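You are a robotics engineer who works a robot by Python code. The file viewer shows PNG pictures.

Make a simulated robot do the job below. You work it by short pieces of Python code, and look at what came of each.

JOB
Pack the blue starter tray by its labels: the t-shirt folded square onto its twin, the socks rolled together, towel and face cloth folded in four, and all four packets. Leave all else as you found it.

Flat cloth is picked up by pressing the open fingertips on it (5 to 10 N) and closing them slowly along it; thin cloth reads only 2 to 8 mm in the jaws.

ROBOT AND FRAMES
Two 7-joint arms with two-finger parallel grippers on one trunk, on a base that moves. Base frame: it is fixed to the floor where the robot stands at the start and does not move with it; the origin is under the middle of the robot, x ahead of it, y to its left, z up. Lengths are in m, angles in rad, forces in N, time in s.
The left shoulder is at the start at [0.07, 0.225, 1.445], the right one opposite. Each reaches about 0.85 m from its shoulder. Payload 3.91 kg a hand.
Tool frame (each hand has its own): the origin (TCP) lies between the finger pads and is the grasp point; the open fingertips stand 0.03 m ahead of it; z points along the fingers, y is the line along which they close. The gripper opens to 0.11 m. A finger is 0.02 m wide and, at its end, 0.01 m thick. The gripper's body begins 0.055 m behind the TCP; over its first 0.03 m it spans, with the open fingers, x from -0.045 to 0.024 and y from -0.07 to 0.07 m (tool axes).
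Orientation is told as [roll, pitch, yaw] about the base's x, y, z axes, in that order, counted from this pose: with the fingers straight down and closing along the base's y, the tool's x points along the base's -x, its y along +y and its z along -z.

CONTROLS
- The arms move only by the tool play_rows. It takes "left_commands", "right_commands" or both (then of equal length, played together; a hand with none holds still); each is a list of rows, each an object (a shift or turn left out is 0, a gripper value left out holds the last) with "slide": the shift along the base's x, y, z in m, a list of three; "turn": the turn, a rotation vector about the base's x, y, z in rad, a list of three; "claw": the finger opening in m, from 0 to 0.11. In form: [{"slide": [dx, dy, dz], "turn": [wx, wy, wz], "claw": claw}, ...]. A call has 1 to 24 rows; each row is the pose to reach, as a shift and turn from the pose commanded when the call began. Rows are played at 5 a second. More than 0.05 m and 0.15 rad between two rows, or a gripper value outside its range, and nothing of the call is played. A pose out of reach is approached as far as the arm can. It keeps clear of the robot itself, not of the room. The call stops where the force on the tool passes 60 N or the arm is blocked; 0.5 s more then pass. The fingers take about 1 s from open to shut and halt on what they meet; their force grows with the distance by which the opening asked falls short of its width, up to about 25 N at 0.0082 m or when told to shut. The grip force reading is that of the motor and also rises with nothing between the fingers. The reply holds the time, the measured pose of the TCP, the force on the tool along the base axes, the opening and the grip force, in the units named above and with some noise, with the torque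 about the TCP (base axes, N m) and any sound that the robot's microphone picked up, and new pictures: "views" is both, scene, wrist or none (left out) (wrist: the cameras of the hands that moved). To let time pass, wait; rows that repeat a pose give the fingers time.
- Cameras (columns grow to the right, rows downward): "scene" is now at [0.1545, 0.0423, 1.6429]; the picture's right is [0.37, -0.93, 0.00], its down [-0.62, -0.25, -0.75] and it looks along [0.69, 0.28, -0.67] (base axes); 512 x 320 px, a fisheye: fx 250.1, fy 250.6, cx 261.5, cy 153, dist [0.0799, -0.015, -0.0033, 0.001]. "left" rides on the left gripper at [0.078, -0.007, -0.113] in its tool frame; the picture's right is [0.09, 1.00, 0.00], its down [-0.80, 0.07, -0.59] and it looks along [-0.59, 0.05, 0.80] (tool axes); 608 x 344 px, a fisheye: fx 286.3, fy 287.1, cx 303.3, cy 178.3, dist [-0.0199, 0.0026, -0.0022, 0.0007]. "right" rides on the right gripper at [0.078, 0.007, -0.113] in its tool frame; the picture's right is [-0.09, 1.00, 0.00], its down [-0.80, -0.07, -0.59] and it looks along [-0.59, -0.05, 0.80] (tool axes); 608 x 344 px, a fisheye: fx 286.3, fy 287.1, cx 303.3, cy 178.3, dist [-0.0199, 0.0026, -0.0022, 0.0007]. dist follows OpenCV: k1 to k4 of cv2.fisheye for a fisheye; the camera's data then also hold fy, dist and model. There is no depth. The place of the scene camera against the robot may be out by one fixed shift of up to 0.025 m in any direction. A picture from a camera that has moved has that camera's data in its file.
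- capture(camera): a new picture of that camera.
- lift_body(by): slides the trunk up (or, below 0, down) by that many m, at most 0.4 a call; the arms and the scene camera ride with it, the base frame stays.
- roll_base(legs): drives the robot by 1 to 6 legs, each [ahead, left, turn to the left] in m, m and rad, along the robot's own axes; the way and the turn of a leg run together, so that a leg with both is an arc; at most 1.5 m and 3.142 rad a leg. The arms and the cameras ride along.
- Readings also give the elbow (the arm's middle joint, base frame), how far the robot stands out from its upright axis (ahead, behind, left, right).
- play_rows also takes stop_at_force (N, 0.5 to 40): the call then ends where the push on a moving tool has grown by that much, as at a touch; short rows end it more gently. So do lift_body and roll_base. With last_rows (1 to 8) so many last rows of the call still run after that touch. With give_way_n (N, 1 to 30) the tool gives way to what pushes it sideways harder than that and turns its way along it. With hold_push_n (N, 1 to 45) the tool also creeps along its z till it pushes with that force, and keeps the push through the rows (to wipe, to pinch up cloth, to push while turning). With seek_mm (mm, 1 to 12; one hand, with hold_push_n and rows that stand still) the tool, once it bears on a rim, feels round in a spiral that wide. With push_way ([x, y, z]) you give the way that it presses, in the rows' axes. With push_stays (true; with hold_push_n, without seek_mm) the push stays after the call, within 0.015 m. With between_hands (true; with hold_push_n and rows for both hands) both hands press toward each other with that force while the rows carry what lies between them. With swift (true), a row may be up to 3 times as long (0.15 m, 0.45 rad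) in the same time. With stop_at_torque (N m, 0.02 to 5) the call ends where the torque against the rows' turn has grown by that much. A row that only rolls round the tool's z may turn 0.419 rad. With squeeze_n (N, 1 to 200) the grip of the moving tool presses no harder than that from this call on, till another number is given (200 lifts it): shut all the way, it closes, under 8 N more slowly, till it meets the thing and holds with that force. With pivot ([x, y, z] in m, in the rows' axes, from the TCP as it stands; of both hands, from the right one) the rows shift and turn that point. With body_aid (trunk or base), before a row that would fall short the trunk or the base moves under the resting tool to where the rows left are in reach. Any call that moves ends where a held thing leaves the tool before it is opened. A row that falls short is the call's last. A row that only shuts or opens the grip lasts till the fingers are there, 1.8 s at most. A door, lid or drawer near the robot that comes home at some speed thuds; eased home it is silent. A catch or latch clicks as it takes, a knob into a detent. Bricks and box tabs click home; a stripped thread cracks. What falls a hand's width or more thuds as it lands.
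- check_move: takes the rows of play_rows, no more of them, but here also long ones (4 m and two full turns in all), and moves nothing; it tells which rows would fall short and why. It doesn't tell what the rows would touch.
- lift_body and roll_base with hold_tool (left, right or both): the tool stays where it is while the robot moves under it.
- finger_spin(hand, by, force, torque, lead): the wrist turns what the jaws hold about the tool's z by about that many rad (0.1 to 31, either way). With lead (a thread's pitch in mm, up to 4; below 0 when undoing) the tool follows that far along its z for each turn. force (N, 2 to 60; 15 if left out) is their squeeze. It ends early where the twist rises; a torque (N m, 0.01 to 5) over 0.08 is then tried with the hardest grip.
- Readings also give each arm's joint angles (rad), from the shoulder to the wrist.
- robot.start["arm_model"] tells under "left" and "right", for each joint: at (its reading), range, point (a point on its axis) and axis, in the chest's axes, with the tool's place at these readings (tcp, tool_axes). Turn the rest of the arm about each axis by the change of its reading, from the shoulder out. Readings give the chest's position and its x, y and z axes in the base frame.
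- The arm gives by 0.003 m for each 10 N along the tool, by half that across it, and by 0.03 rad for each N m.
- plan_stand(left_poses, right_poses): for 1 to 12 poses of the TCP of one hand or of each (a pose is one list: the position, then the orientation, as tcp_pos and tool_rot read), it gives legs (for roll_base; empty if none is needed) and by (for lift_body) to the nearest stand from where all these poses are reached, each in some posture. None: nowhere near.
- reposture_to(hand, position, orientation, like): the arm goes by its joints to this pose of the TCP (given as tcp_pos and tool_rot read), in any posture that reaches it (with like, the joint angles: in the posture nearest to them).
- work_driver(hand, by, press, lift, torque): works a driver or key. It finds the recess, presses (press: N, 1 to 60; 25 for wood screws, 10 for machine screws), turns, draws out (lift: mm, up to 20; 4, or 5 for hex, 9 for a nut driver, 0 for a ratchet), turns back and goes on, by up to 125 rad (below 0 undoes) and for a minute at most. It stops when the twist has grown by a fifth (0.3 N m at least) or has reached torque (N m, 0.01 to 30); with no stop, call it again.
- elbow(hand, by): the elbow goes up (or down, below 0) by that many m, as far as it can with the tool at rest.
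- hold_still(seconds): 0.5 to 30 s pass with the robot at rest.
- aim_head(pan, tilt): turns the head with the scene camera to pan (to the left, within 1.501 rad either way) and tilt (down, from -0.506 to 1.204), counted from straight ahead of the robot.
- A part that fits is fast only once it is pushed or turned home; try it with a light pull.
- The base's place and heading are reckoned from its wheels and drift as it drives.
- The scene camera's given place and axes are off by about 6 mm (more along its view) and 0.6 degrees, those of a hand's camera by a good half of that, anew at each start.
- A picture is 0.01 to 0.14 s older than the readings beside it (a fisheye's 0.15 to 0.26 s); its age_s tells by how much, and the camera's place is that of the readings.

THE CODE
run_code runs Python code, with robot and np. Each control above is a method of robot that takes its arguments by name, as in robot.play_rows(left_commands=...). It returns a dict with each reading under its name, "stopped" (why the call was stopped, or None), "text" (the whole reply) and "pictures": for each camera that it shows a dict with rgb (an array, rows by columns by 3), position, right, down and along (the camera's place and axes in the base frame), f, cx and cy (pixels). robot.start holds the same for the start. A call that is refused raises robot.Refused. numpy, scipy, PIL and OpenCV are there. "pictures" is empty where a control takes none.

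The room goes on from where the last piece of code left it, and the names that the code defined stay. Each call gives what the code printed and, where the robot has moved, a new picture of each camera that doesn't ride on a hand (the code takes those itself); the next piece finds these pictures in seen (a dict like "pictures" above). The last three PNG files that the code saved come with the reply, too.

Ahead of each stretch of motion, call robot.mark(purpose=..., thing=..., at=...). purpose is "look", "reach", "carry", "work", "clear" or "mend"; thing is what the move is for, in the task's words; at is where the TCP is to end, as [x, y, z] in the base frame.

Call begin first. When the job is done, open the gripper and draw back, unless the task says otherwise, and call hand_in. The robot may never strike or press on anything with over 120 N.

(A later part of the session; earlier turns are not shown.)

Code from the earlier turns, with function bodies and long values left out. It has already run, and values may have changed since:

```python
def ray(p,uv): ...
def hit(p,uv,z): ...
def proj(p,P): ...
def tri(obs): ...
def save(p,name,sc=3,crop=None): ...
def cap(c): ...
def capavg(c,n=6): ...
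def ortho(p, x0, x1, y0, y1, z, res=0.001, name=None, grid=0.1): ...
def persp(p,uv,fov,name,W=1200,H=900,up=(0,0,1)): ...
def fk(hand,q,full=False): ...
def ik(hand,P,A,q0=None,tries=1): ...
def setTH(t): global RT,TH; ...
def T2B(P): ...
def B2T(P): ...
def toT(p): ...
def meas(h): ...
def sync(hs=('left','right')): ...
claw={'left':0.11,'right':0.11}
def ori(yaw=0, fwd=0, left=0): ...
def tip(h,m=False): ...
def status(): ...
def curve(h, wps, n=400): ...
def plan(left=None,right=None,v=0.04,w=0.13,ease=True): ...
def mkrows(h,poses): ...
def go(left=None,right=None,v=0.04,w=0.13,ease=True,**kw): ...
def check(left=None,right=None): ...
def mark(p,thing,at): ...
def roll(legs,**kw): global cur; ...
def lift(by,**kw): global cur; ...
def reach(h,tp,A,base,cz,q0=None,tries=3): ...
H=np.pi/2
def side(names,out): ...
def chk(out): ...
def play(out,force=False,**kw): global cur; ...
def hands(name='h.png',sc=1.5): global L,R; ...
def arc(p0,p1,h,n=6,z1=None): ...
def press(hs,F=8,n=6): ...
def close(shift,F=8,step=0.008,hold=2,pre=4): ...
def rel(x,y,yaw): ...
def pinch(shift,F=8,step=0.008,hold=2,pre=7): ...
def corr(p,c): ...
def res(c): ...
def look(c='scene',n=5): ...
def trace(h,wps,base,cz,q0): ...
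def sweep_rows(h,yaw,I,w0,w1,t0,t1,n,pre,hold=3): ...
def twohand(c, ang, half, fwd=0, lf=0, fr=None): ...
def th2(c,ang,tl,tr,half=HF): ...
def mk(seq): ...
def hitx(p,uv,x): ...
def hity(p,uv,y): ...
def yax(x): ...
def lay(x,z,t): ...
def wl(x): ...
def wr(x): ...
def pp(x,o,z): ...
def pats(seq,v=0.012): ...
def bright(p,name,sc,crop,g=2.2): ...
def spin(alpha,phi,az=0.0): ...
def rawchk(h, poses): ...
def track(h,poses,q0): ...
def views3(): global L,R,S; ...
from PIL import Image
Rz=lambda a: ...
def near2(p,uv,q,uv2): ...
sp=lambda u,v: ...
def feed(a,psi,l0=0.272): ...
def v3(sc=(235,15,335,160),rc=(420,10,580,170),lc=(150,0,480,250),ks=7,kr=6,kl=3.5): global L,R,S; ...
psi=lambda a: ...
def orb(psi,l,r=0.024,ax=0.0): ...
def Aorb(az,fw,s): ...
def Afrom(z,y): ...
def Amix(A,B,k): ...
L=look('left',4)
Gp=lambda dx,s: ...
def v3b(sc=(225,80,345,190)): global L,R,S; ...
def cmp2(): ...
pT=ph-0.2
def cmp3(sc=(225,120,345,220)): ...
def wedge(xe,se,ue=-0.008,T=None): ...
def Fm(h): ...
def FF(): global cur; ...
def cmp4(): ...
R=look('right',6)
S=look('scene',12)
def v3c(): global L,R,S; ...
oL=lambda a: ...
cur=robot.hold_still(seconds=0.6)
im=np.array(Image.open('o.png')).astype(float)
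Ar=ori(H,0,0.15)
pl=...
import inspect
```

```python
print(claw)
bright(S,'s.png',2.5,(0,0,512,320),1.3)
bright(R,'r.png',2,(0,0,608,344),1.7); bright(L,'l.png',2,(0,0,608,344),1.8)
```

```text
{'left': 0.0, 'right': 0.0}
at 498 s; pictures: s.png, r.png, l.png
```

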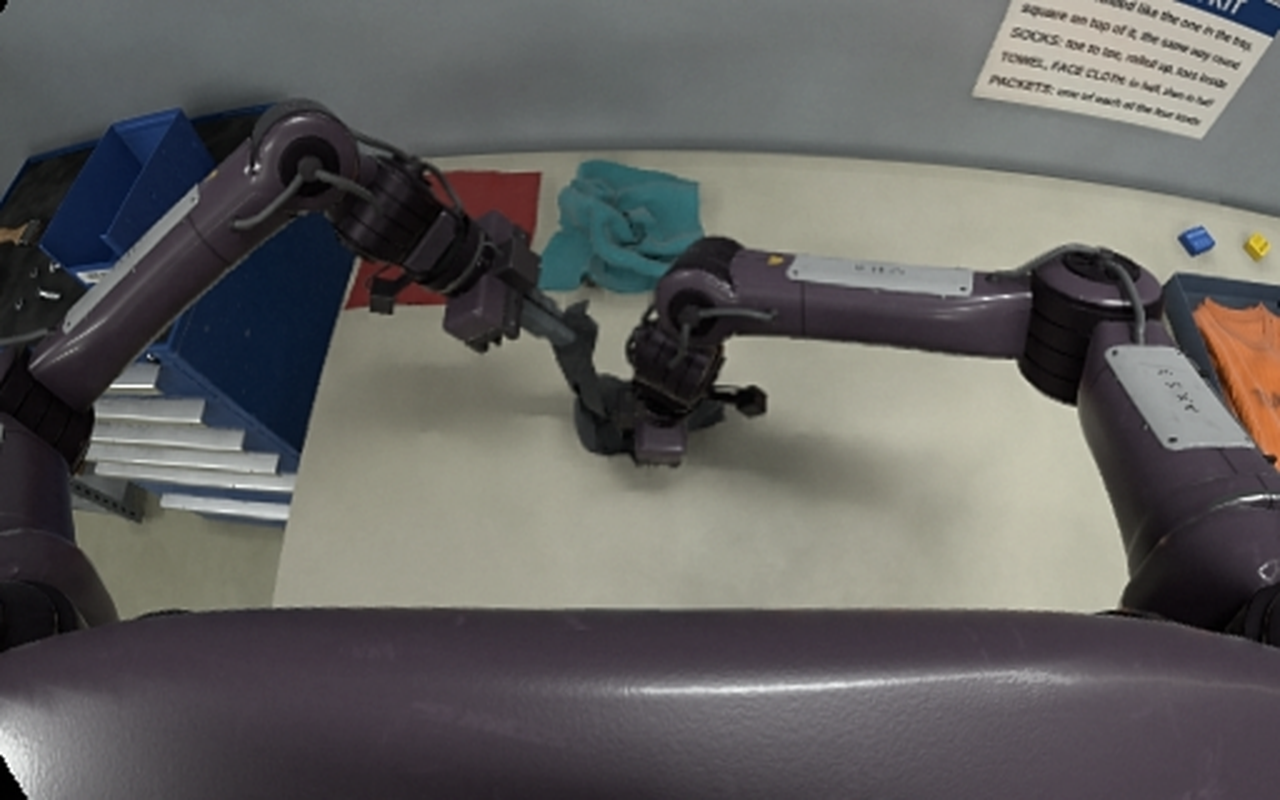

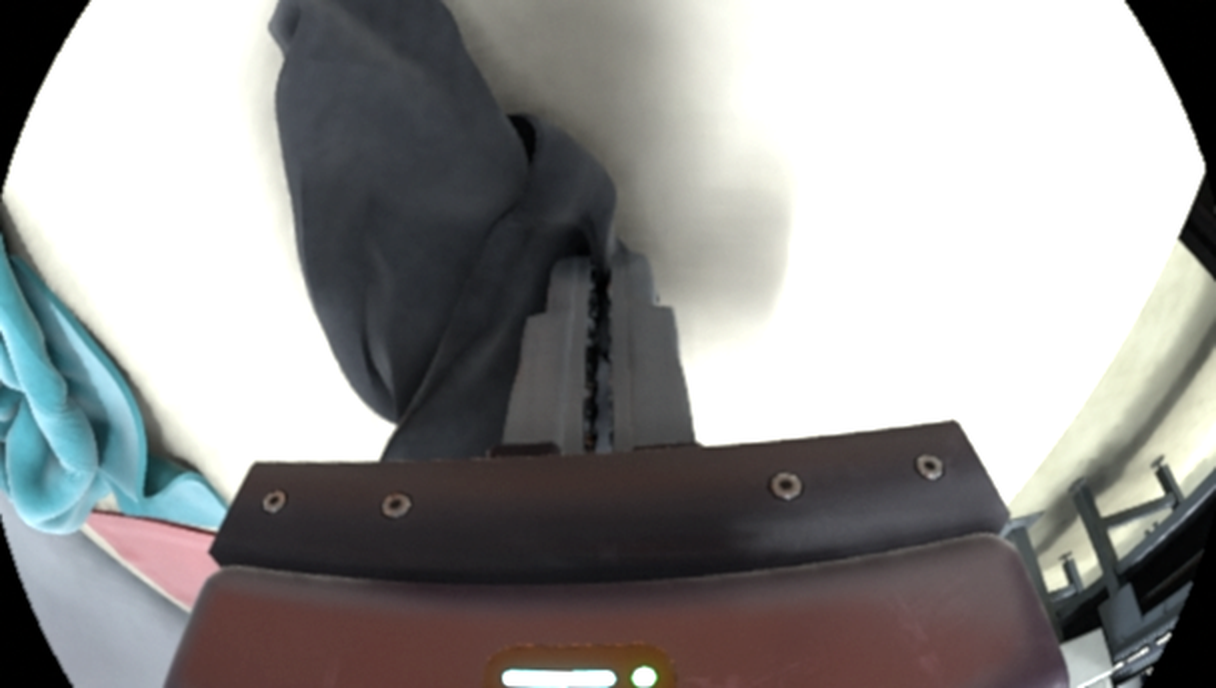

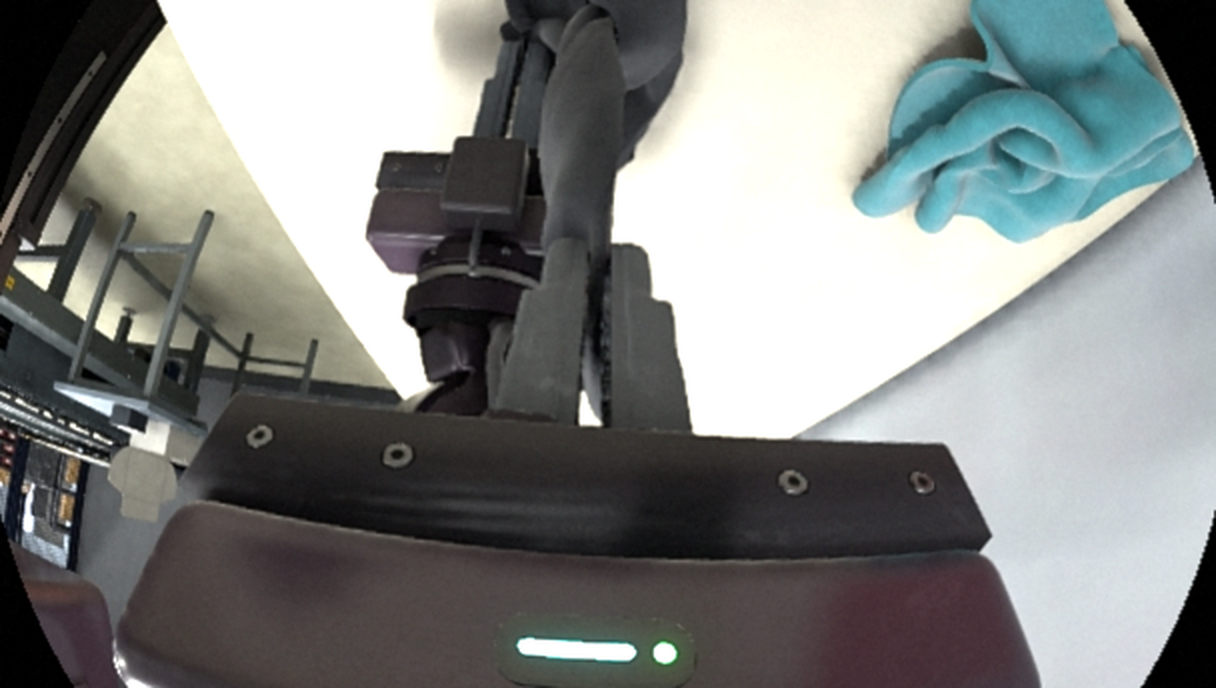

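```python
_mk=mkrows
RECLAW=False
def mkrows(h,poses):
    rows,c0=_mk(h,poses)
    if RECLAW:
        for r,p in zip(rows,poses):
            if 'claw' not in r and p[2]==0.0: r['claw']=0.0
    return rows,c0
mark('mend','socks',(0.70,1.86,1.08))
RECLAW=True
go(left=[((0.70,1.86,1.08),None,0.0)],right=[((0.650,1.703,0.842),None,0.0)],v=0.02,squeeze_n=200)
RECLAW=False
status(); print(FF())
L=look('left',4); R=look('right',4); S=look('scene',8)
bright(S,'s.png',7,(170,90,330,200),2.2); bright(R,'r.png',2,(0,0,608,344),1.7); bright(L,'l.png',2,(0,0,608,344),1.8)
```

```text
left tip [0.7007 1.8601 1.0792] z [ 0.   -0.54 -0.84] y [ 1.    0.01 -0.01] w 0.0043 gf 3.9 F [-2.4  1.4 -0.9] elb [0.46 2.19 1.3 ] q [ 1.18  1.13 -1.13  1.95 -1.3   0.28  0.84]
right tip [0.6486 1.7027 0.8401] z [-0.    0.15 -0.99] y [-1.  0.  0.] w 0.0035 gf 5.7 F [0.2 0.9 0.6] elb [0.58 1.39 1.21] q [ 1.11  0.35 -1.7   1.56 -1.12 -0.37  1.12]
base [0.257 1.7  ] -0.008 chest z 1.3444 t 499.9 stopped None
EXTRA ["left joints allow a turn about the tool's z of: [3.84, -2.094]", "right joints allow a turn about the tool's z of: [2.094, -4.538]"]
(array([-2.48  ,  1.6091, -0.87  ]), array([0.2068, 0.851 , 0.58  ]))
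at 500 s; pictures: scene, s.png, r.png, l.png
```

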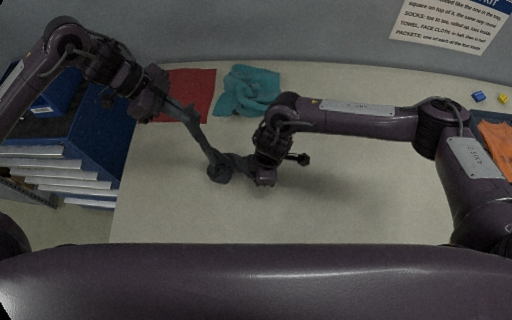

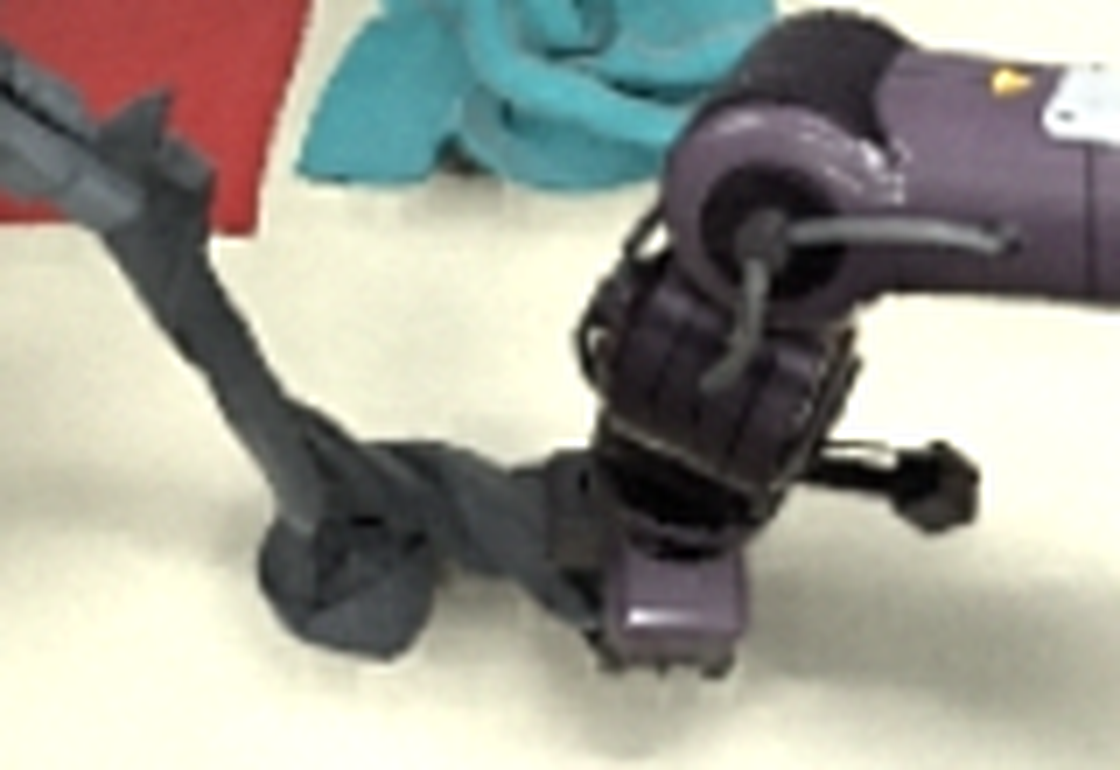

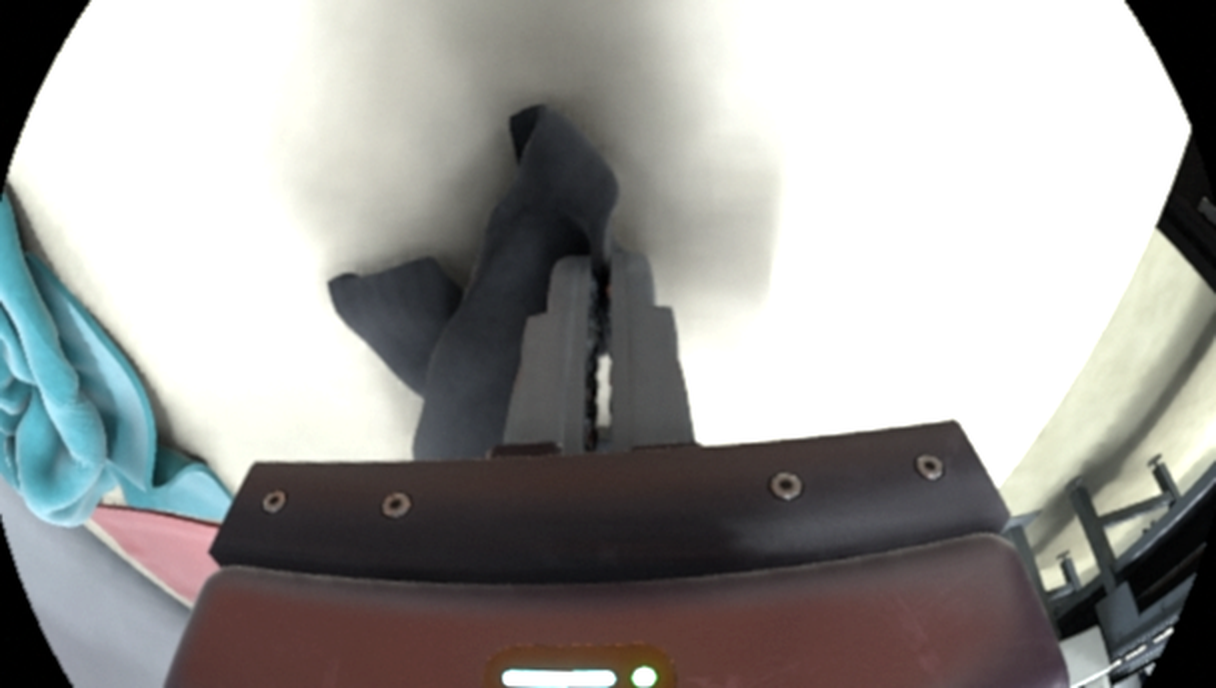

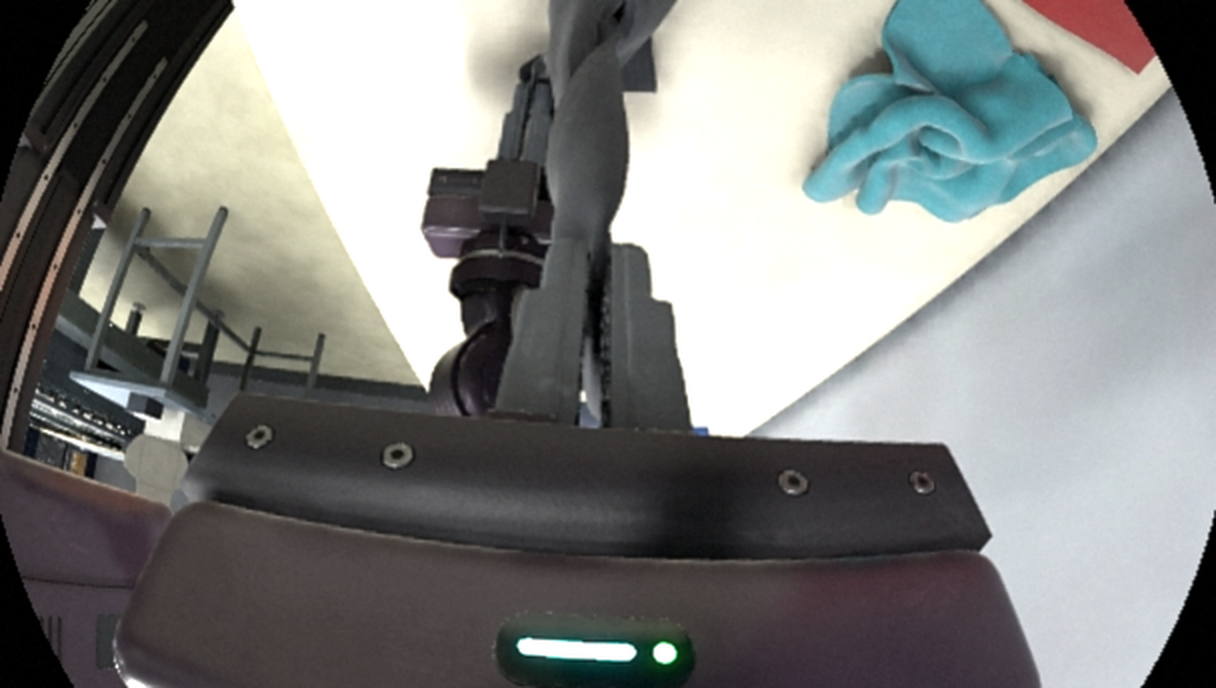

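```python
print(cur['text'][:1500])
mark('mend','socks',(0.70,1.90,1.10))
go(left=[((0.70,1.89,1.09),None,None)],right=[((0.650,1.61,0.86),ori(H,0,0.3),None)],v=0.02)
status(); print(FF())
L=look('left',4); R=look('right',4); S=look('scene',8)
bright(S,'s.png',7,(160,90,340,200),2.2); bright(R,'r.png',2,(0,0,608,344),1.7); bright(L,'l.png',2,(0,0,608,344),1.8)
```

```text
clock: 500.5
left_tcp_pos: [0.463, 1.9484, 1.1043]
left_tool_rot: [-0.009, -0.567, -1.428]
left_contact_force: [-2.8, 1.4, -0.8]
left_mean force: [-2.66, 1.29, -0.87]
left_ft_torque: [-0.2, -0.4, 0.15]
left_width: 0.0043
left_grip_force: 3.8
left_joint angles: [1.182, 1.133, -1.129, 1.946, -1.299, 0.274, 0.841]
left_elbow: [0.19, 2.228, 1.298]
right_tcp_pos: [0.4336, 1.7656, 0.8697]
right_tool_rot: [0.005, -0.148, 1.691]
right_contact_force: [0.2, 0.9, 0.6]
right_mean force: [0.1, 0.87, 0.58]
right_ft_torque: [0.0, 0.14, 0.05]
right_width: 0.0035
right_grip_force: 5.9
right_joint angles: [1.108, 0.346, -1.705, 1.562, -1.117, -0.368, 1.117]
right_elbow: [0.404, 1.451, 1.213]
trunk travel left (down, up): [-0.839, 0.101]
robot x, y, heading: [0.0445, 1.7192, 0.118]
stands out: [0.5, 0.26, 0.57, 0.37]
chest position: [0.048, 1.7203, 1.3444]
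chest axes: [[0.9931, 0.1175, -0.004], [-0.1175, 0.9931, -0.0012], [0.0038, 0.0016, 1.0]]
head pan, tilt: [-0.002, 1.1]
left tip [0.7008 1.8903 1.0894] z [ 0.   -0.54 -0.84] y [ 1.    0.01 -0.01] w 0.0043 gf 4.0 F [-0.4  1.2  0.1] elb [0.45 2.2  1.31] q [ 1.28  1.21 -1.21  1.93 -1.3   0.36  0.78]
right tip [0.6491 1.6084 0.8571] z [-0.    0.29 -0.96] y [-1.  0.  0.] w 0.0035 gf 6.1 F [-0.5 -0.   0.8] elb [0.53 1.28 1.24] q [ 1.09  0.76 -1.67  1.79 -0.96 -0.25  0.88]
base [0.257 1.7  ] -0.008 chest z 1.3427 t 502.7 stopped None
EXTRA ["left joints allow a turn about the tool's z of: [3.84, -2.269]", "right joints allow a turn about the tool's z of: [2.269, -4.189]"]
(array([-0.3279,  1.1695,  0.22  ]), array([-0.5693, -0.0399,  0.83  ]))
at 503 s; pictures: scene, s.png, r.png, l.png
```

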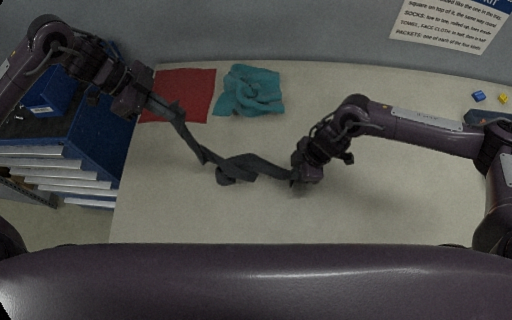

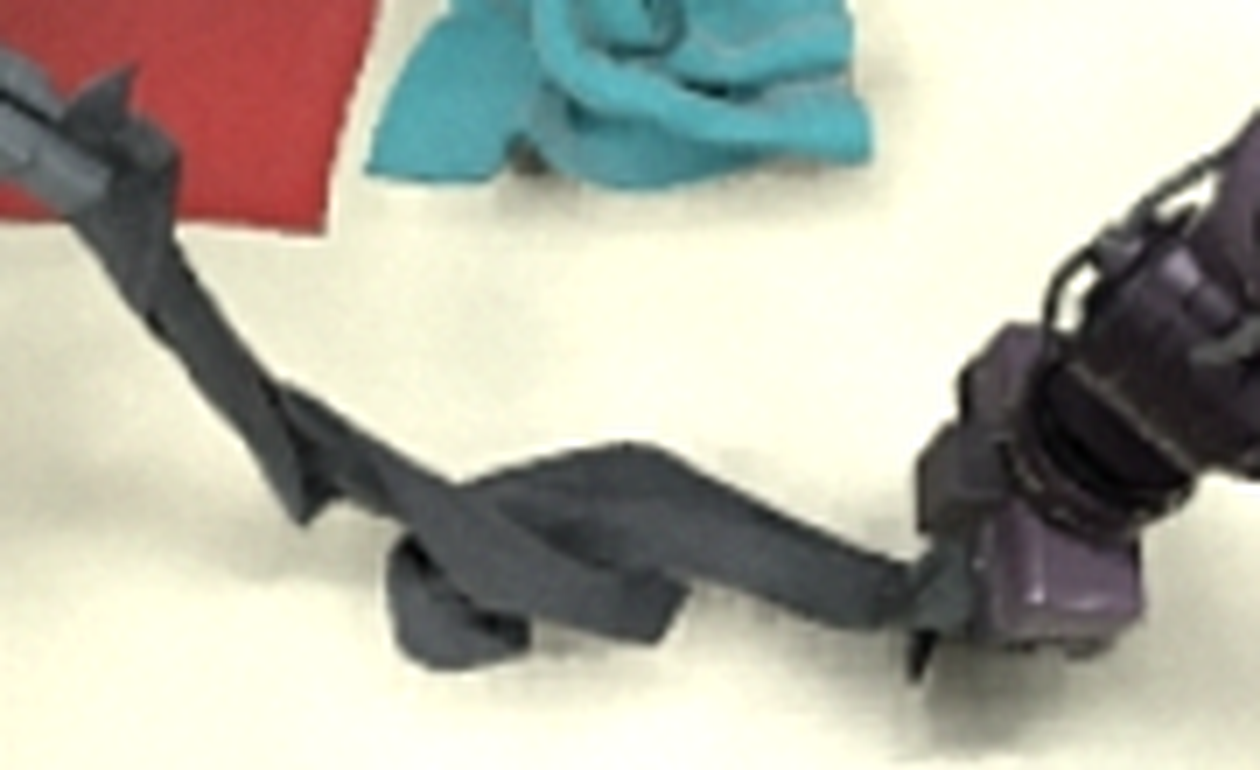

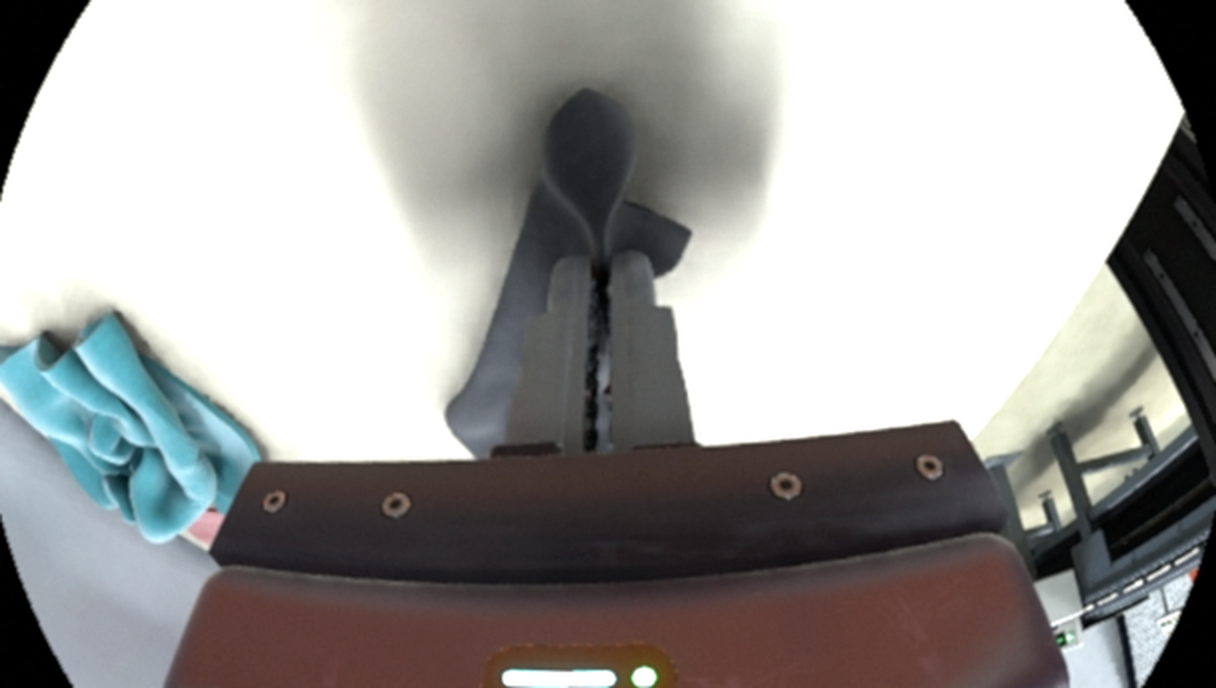

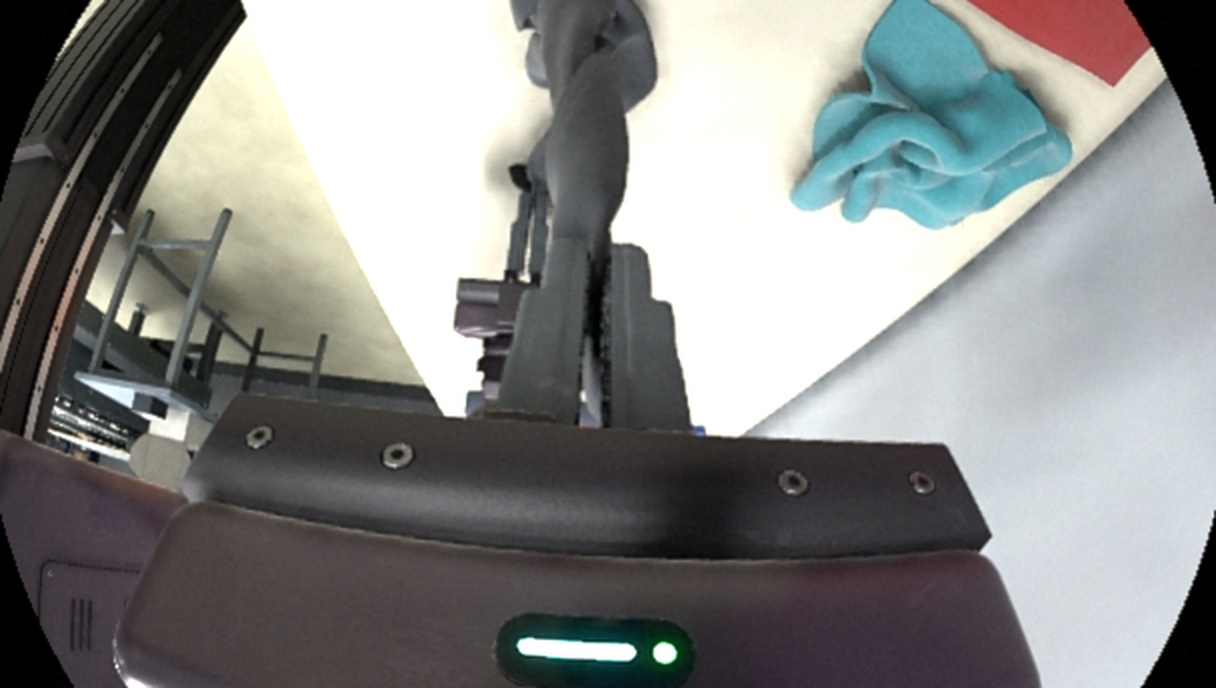

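```python
mark('mend','socks',(0.64,1.39,0.85))
p=plan(left=[((0.70,1.89,1.20),spin(0.6,pT+3.1),None),((0.70,1.88,1.26),spin(0.45,pT+3.1),None)],right=[((0.648,1.53,0.86),ori(H,0,0.2),None),((0.64,1.39,0.85),ori(H,0,0.1),None)],v=0.03)
print(chk(p))
play(p)
status()
L=look('left',4); R=look('right',4); S=look('scene',8)
bright(S,'s.png',5,(130,50,410,220),1.9); bright(R,'r.png',2,(0,0,608,344),1.7); bright(L,'l.png',2,(0,0,608,344),1.8)
```

```text
every row is in reach
left tip [0.7003 1.8795 1.2593] z [-0.   -0.9  -0.44] y [ 1.    0.   -0.02] w 0.0043 gf 3.7 F [-0.9  1.5 -0.3] elb [0.4  2.22 1.33] q [ 1.23  1.39 -0.96  1.9  -1.05  0.93  0.93]
right tip [0.6381 1.3892 0.8475] z [-0.   0.1 -1. ] y [-1. -0.  0.] w 0.0035 gf 6.0 F [-0.2 -0.4  0. ] elb [0.44 1.21 1.29] q [ 1.15  1.17 -1.76  1.78 -0.98 -0.19  0.53]
base [0.257 1.7  ] -0.008 chest z 1.3451 t 506.1 stopped None
EXTRA ["left joints allow a turn about the tool's z of: [4.014, -2.094]", "right joints allow a turn about the tool's z of: [2.443, -3.665]"]
at 508 s; pictures: scene, s.png, r.png, l.png
```

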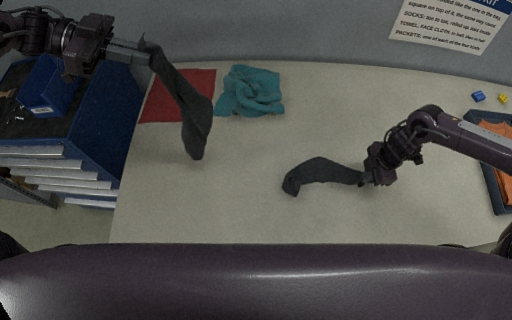

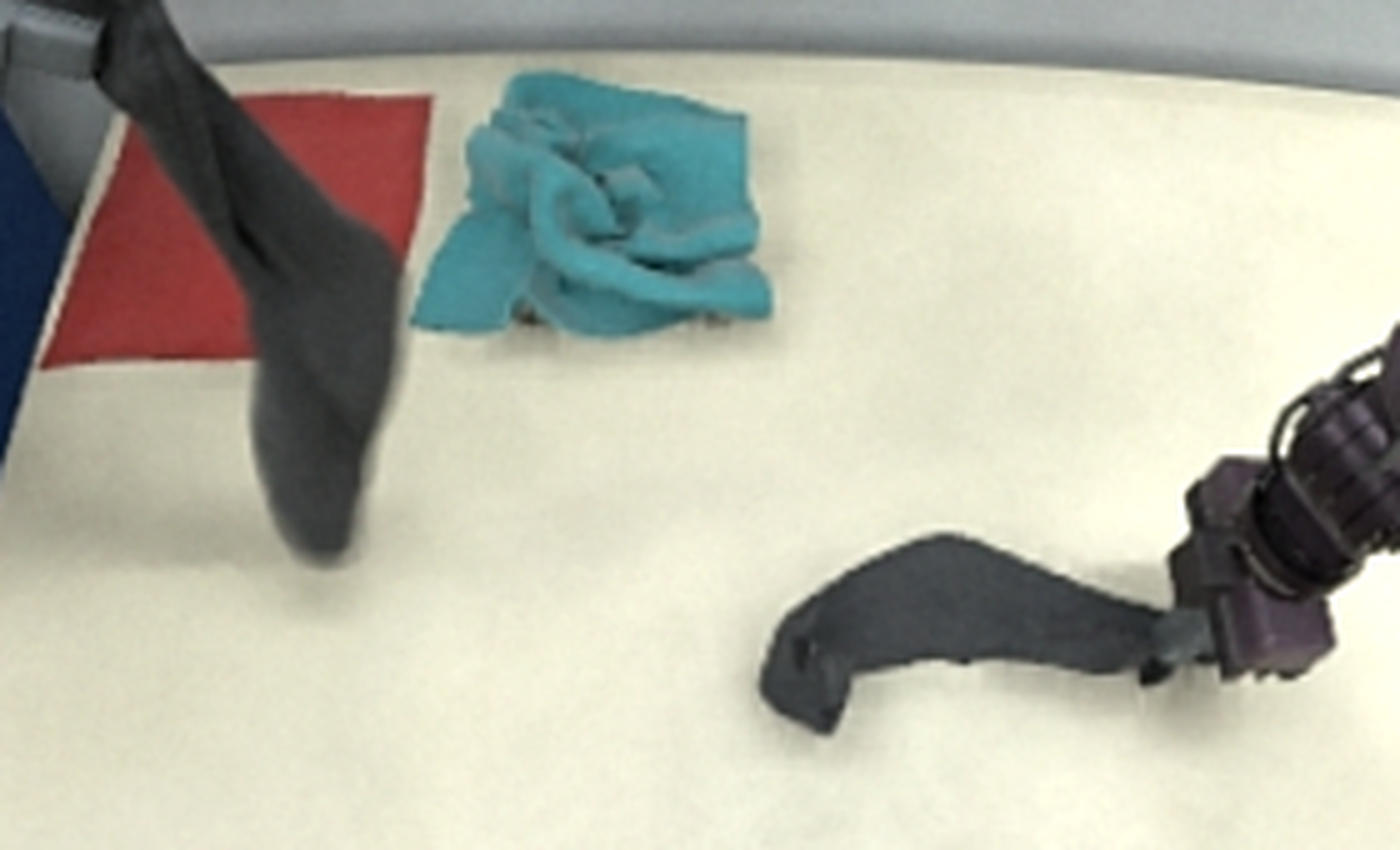

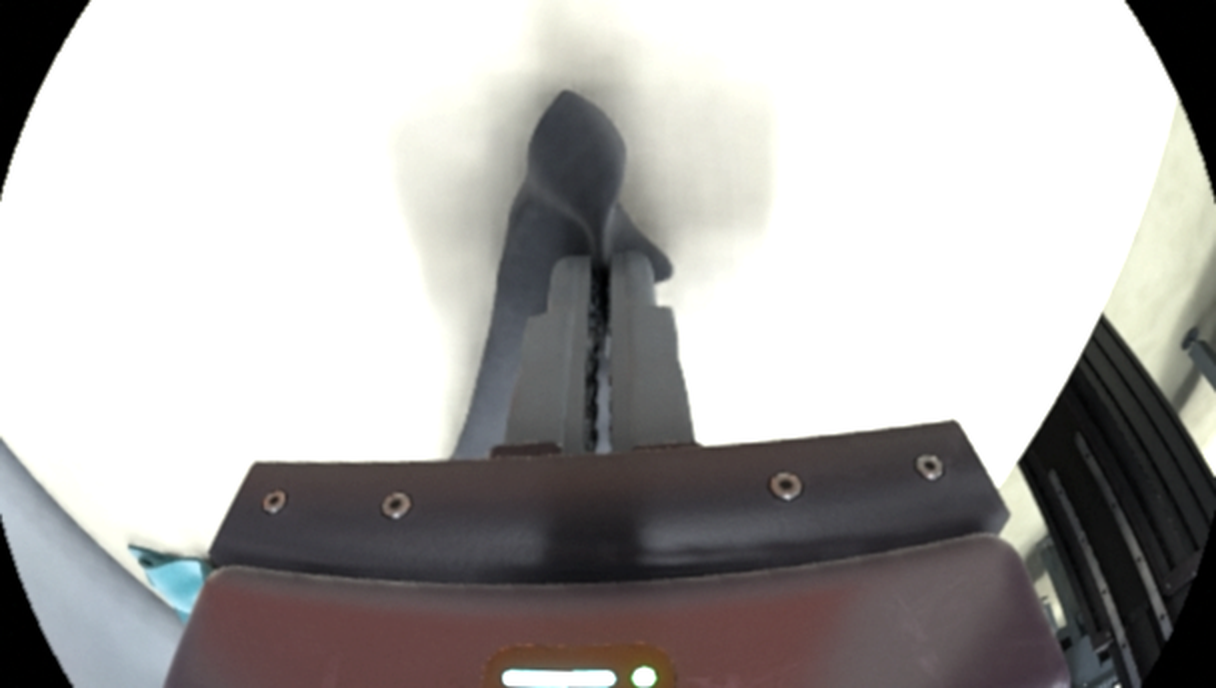

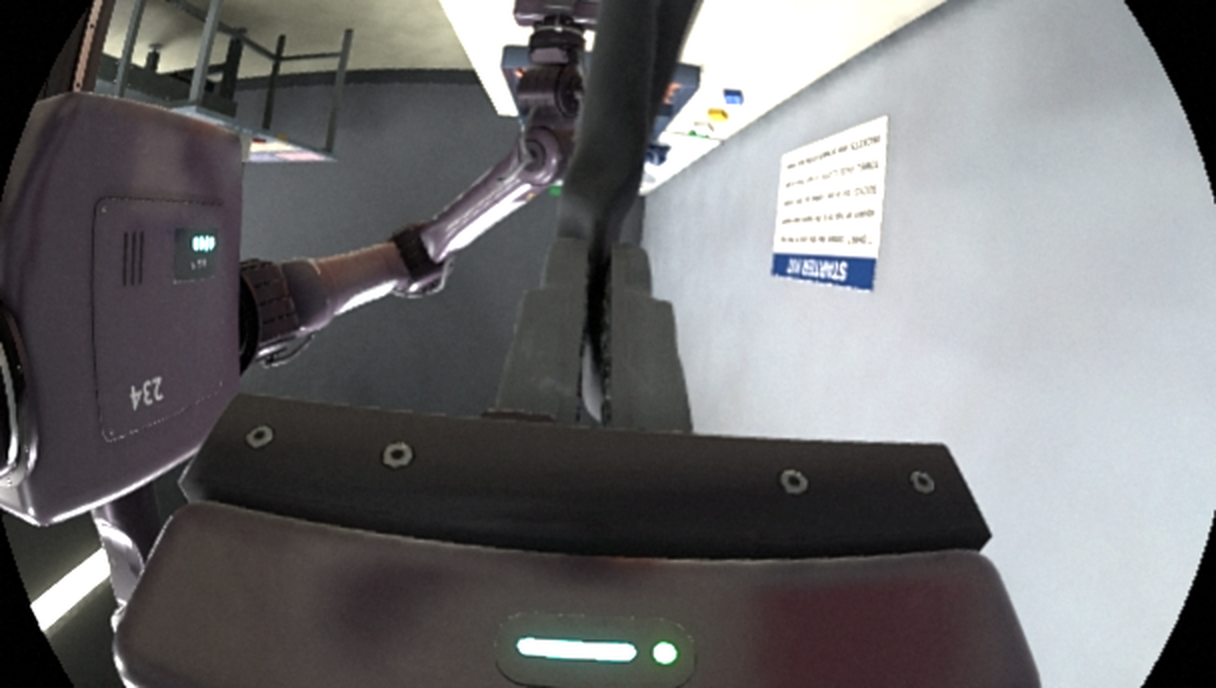

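```python
for lf in (0.3,0.5,0.7):
    p=plan(right=[((0.64,1.50,1.02),ori(H,0,0.25),None),((0.63,1.58,1.23),ori(H,0,lf),None)],v=0.04)
    t=chk(p); print(lf,t)
    if 'every row' in t: break
mark('mend','socks',(0.63,1.58,1.23))
play(p)
status()
L=look('left',4); R=look('right',4); S=look('scene',8)
bright(S,'s.png',5,(130,40,410,220),1.9); bright(R,'r.png',2,(0,0,608,344),1.7); bright(L,'l.png',2,(0,0,608,344),1.8)
```

```text
0.3 every row is in reach
left tip [0.7001 1.8803 1.2591] z [-0.   -0.9  -0.44] y [ 1.    0.   -0.02] w 0.0043 gf 3.6 F [-0.8  1.1 -0.9] elb [0.4  2.22 1.33] q [ 1.23  1.39 -0.96  1.9  -1.05  0.93  0.93]
right tip [0.6289 1.579  1.2271] z [-0.    0.29 -0.96] y [-1.  0.  0.] w 0.0035 gf 5.7 F [-0.3  0.  -0.3] elb [0.47 1.24 1.48] q [ 2.34  0.93 -1.83  2.21 -1.27  0.65  1.4 ]
base [0.257 1.7  ] -0.008 chest z 1.3442 t 513.0 stopped None
EXTRA ["right joints allow a turn about the tool's z of: [1.571, -4.538]"]
at 514 s; pictures: scene, s.png, r.png, l.png
```

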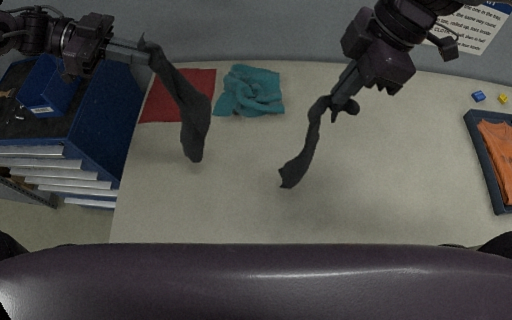

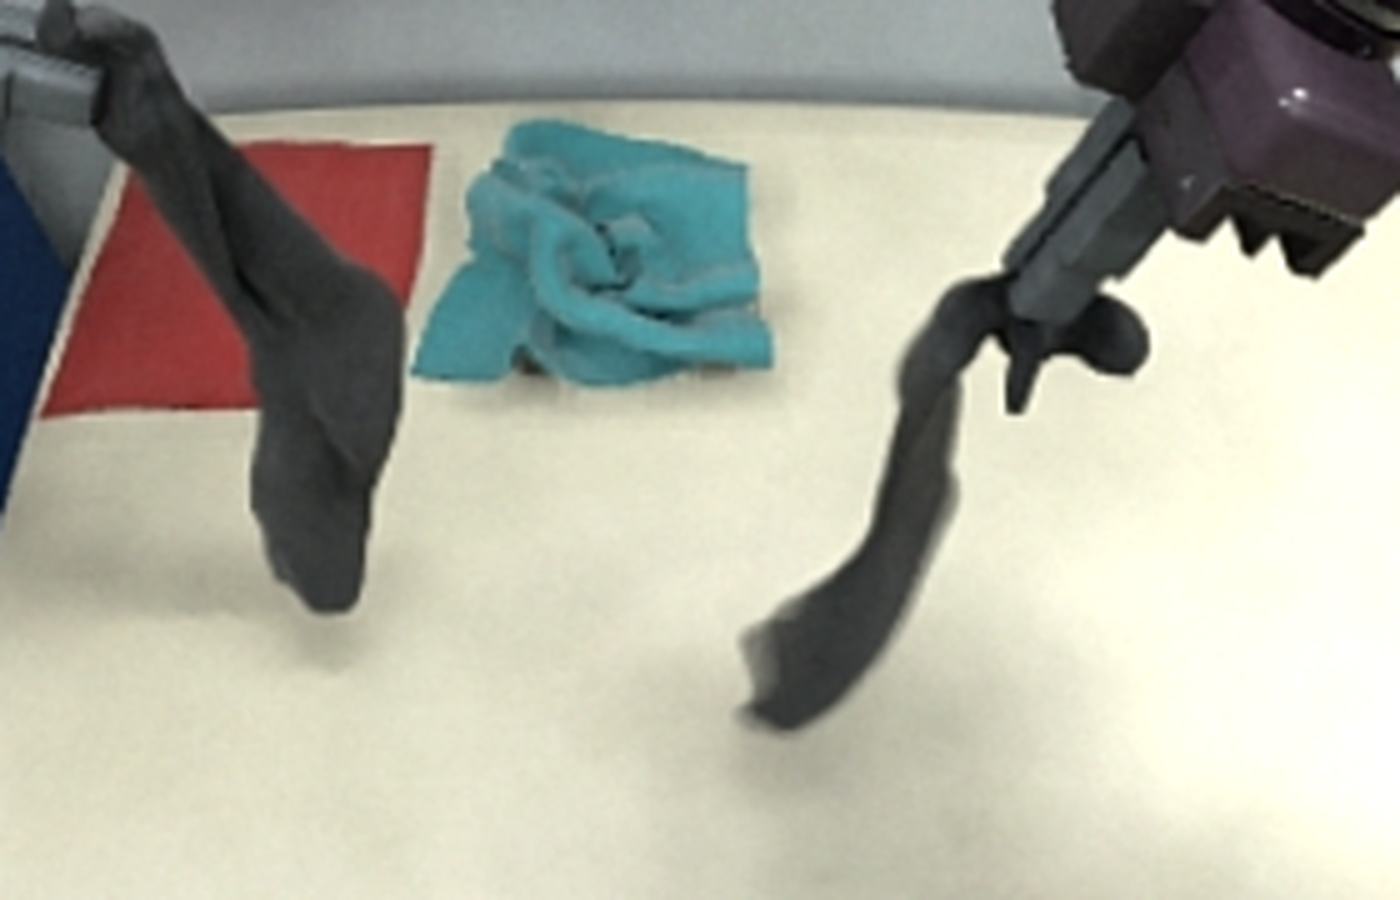

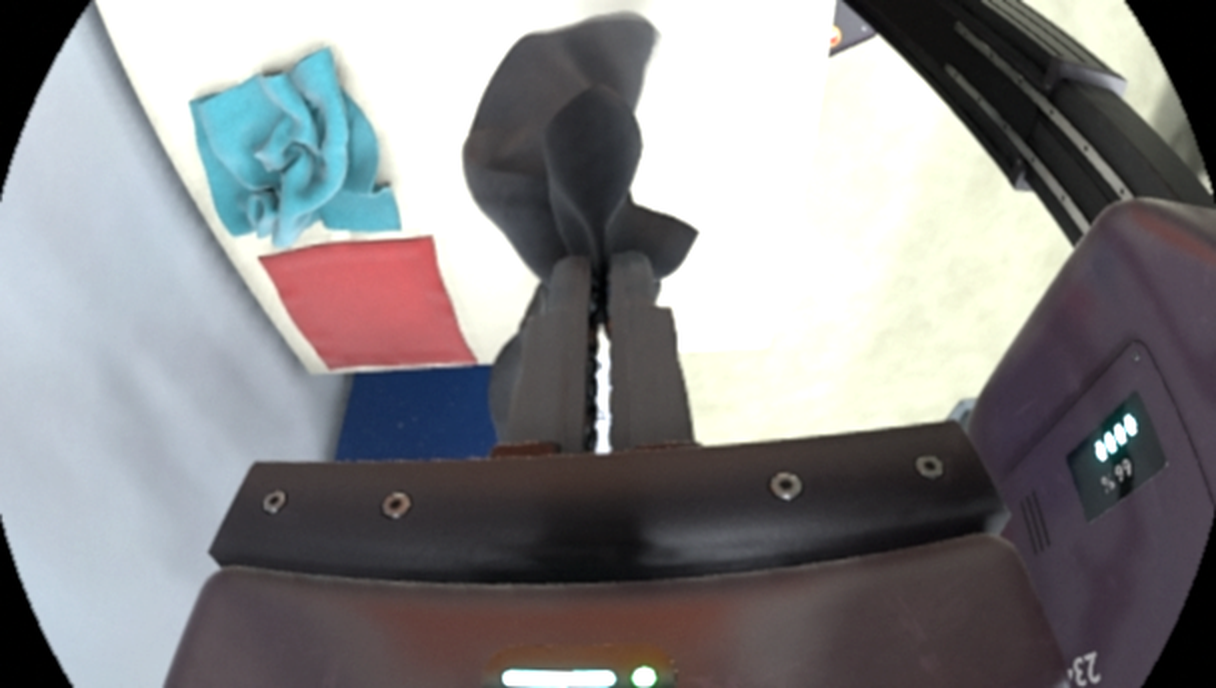

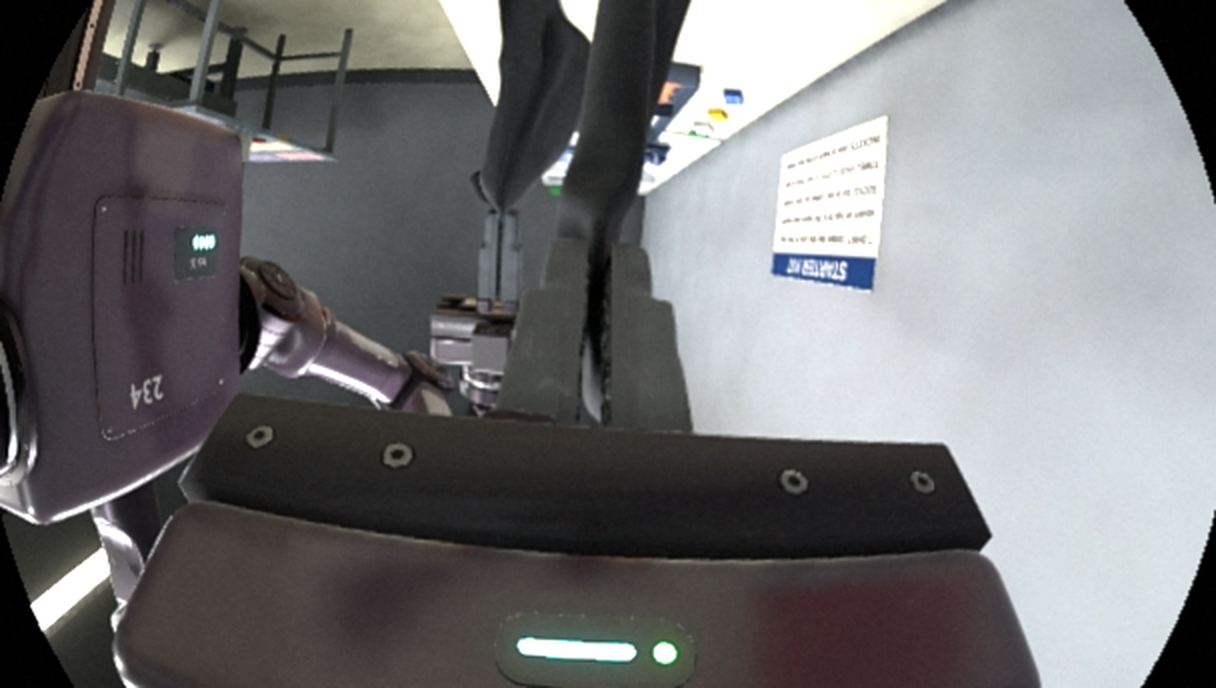

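```python
S=look('scene',12); R=look('right',6)
bright(S,'s.png',11,(255,115,345,200),3.0); bright(R,'r.png',6,(210,0,370,150),3.0)
print(S['position'],R['position'])
```

```text
[0.3867 1.7074 1.5207] [0.6221 1.4624 1.341 ]
at 517 s; pictures: s.png, r.png
```

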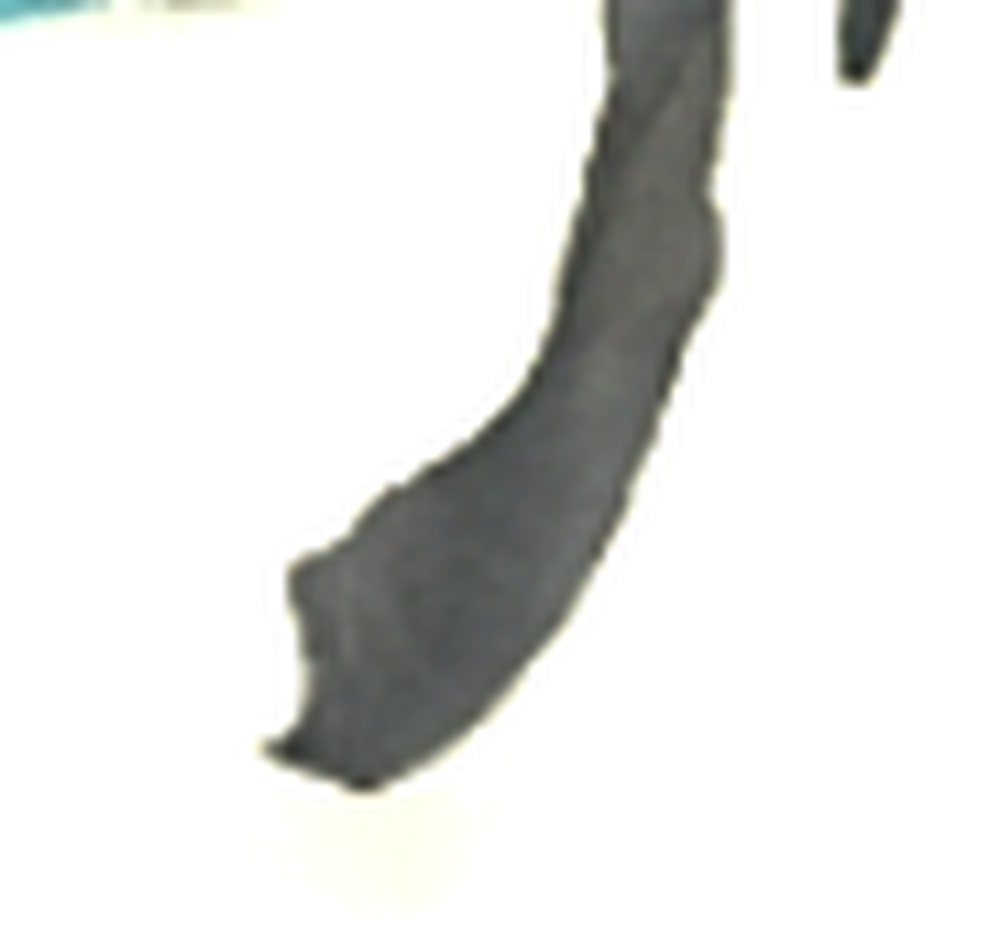

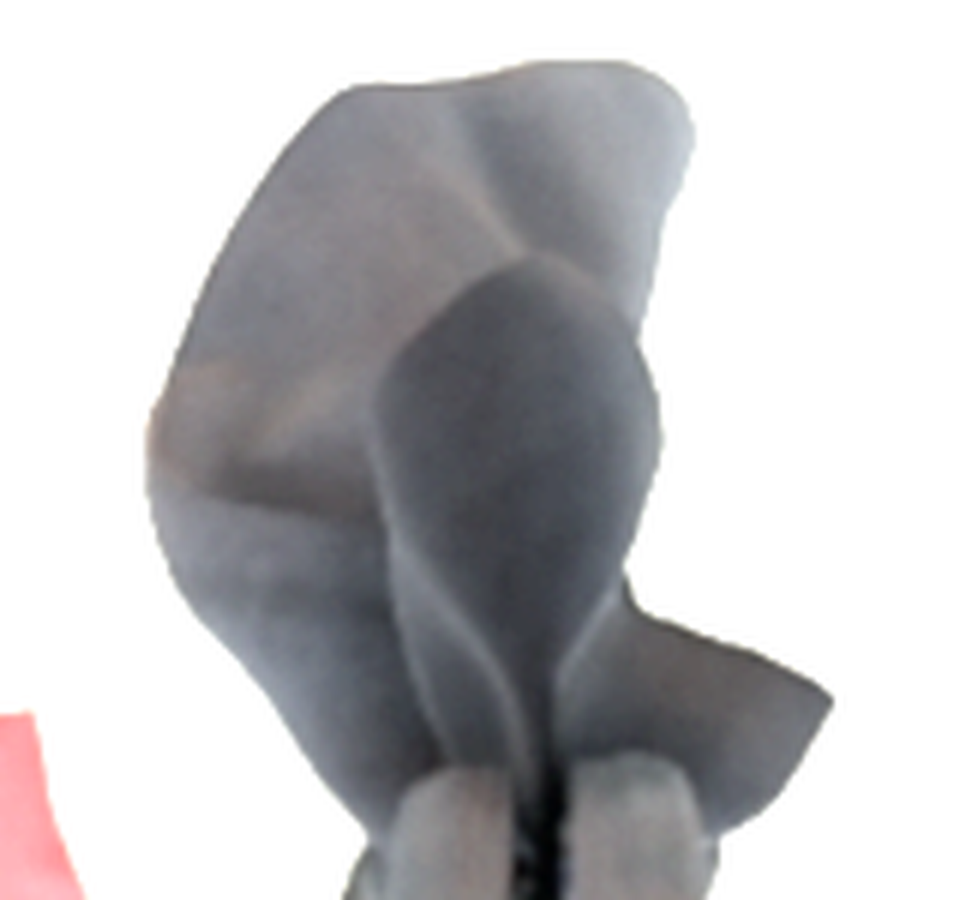

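```python
print(hit(S,(210,100),1.06),hit(S,(180,107),1.06),hit(S,(195,160),0.86), hit(S,(288,186),0.88))
yB=np.radians(236)
wp=[((0.72,1.64,1.22),ori(H+0.9,0.15,0.25),None),((0.80,1.70,1.21),ori(H+1.8,0.3,0.3),None),((0.83,1.72,1.18),ori(yB,0.3,0.3),None),((0.77,1.62,1.09),ori(yB,0.25,0.25),None),((0.68,1.46,0.95),ori(yB,0.15,0.15),None),((0.60,1.32,0.85),ori(yB,0.0,0.0),None)]
wl=[((0.69,1.91,1.26),None,None),((0.68,1.94,1.26),None,None)]+[((0.68,1.95,1.26),None,None)]*4
p=plan(left=wl,right=wp,v=0.035); print(len(p['right']),chk(p))
q0=cur['right_joint angles']
for (q,e,el) in track('right',[(P+0.03*A[:,2],A) for P,A,c in p['right'][::3]],q0): print(np.round(q,2),round(e,4),np.round(el,2))
```

```text
[[0.7592 1.8221 1.06  ]] [[0.7411 1.8929 1.06  ]] [[0.6973 1.8971 0.86  ]] [[0.6084 1.6293 0.88  ]]
37 every row is in reach
[ 2.33  0.89 -1.84  2.17 -1.26  0.64  1.33] 0.0 [0.47 1.25 1.48]
[ 2.32  0.74 -1.89  2.06 -1.19  0.57  0.97] 0.0 [0.49 1.28 1.5 ]
[ 2.31  0.62 -1.94  1.96 -1.12  0.51  0.61] 0.0 [0.51 1.31 1.51]
[ 2.31  0.5  -2.    1.86 -1.02  0.46  0.26] 0.0 [0.53 1.34 1.52]
[ 2.31  0.39 -2.06  1.76 -0.91  0.42 -0.1 ] 0.0 [0.54 1.37 1.53]
[ 2.31  0.32 -2.14  1.69 -0.79  0.41 -0.45] 0.0 [0.54 1.39 1.53]
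[ 2.31  0.23 -2.22  1.62 -0.68  0.44 -0.81] 0.0 [0.55 1.42 1.53]
[ 2.3   0.24 -2.3   1.68 -0.62  0.39 -1.  ] 0.0 [0.55 1.41 1.53]
[ 2.3   0.44 -2.46  1.95 -0.56  0.22 -1.1 ] 0.0 [0.54 1.35 1.52]
[ 2.19  0.65 -2.54  2.04 -0.62  0.08 -1.29] 0.0 [0.53 1.3  1.48]
[ 2.02  0.92 -2.54  2.05 -0.72 -0.06 -1.57] 0.0 [0.5  1.24 1.41]
[ 1.87  1.11 -2.54  1.97 -0.78 -0.12 -1.81] 0.0 [0.46 1.21 1.37]
[ 1.74  1.2  -2.54  1.86 -0.78 -0.15 -1.99] 0.0 [0.44 1.2  1.35]
at 517 s; pictures: scene
```

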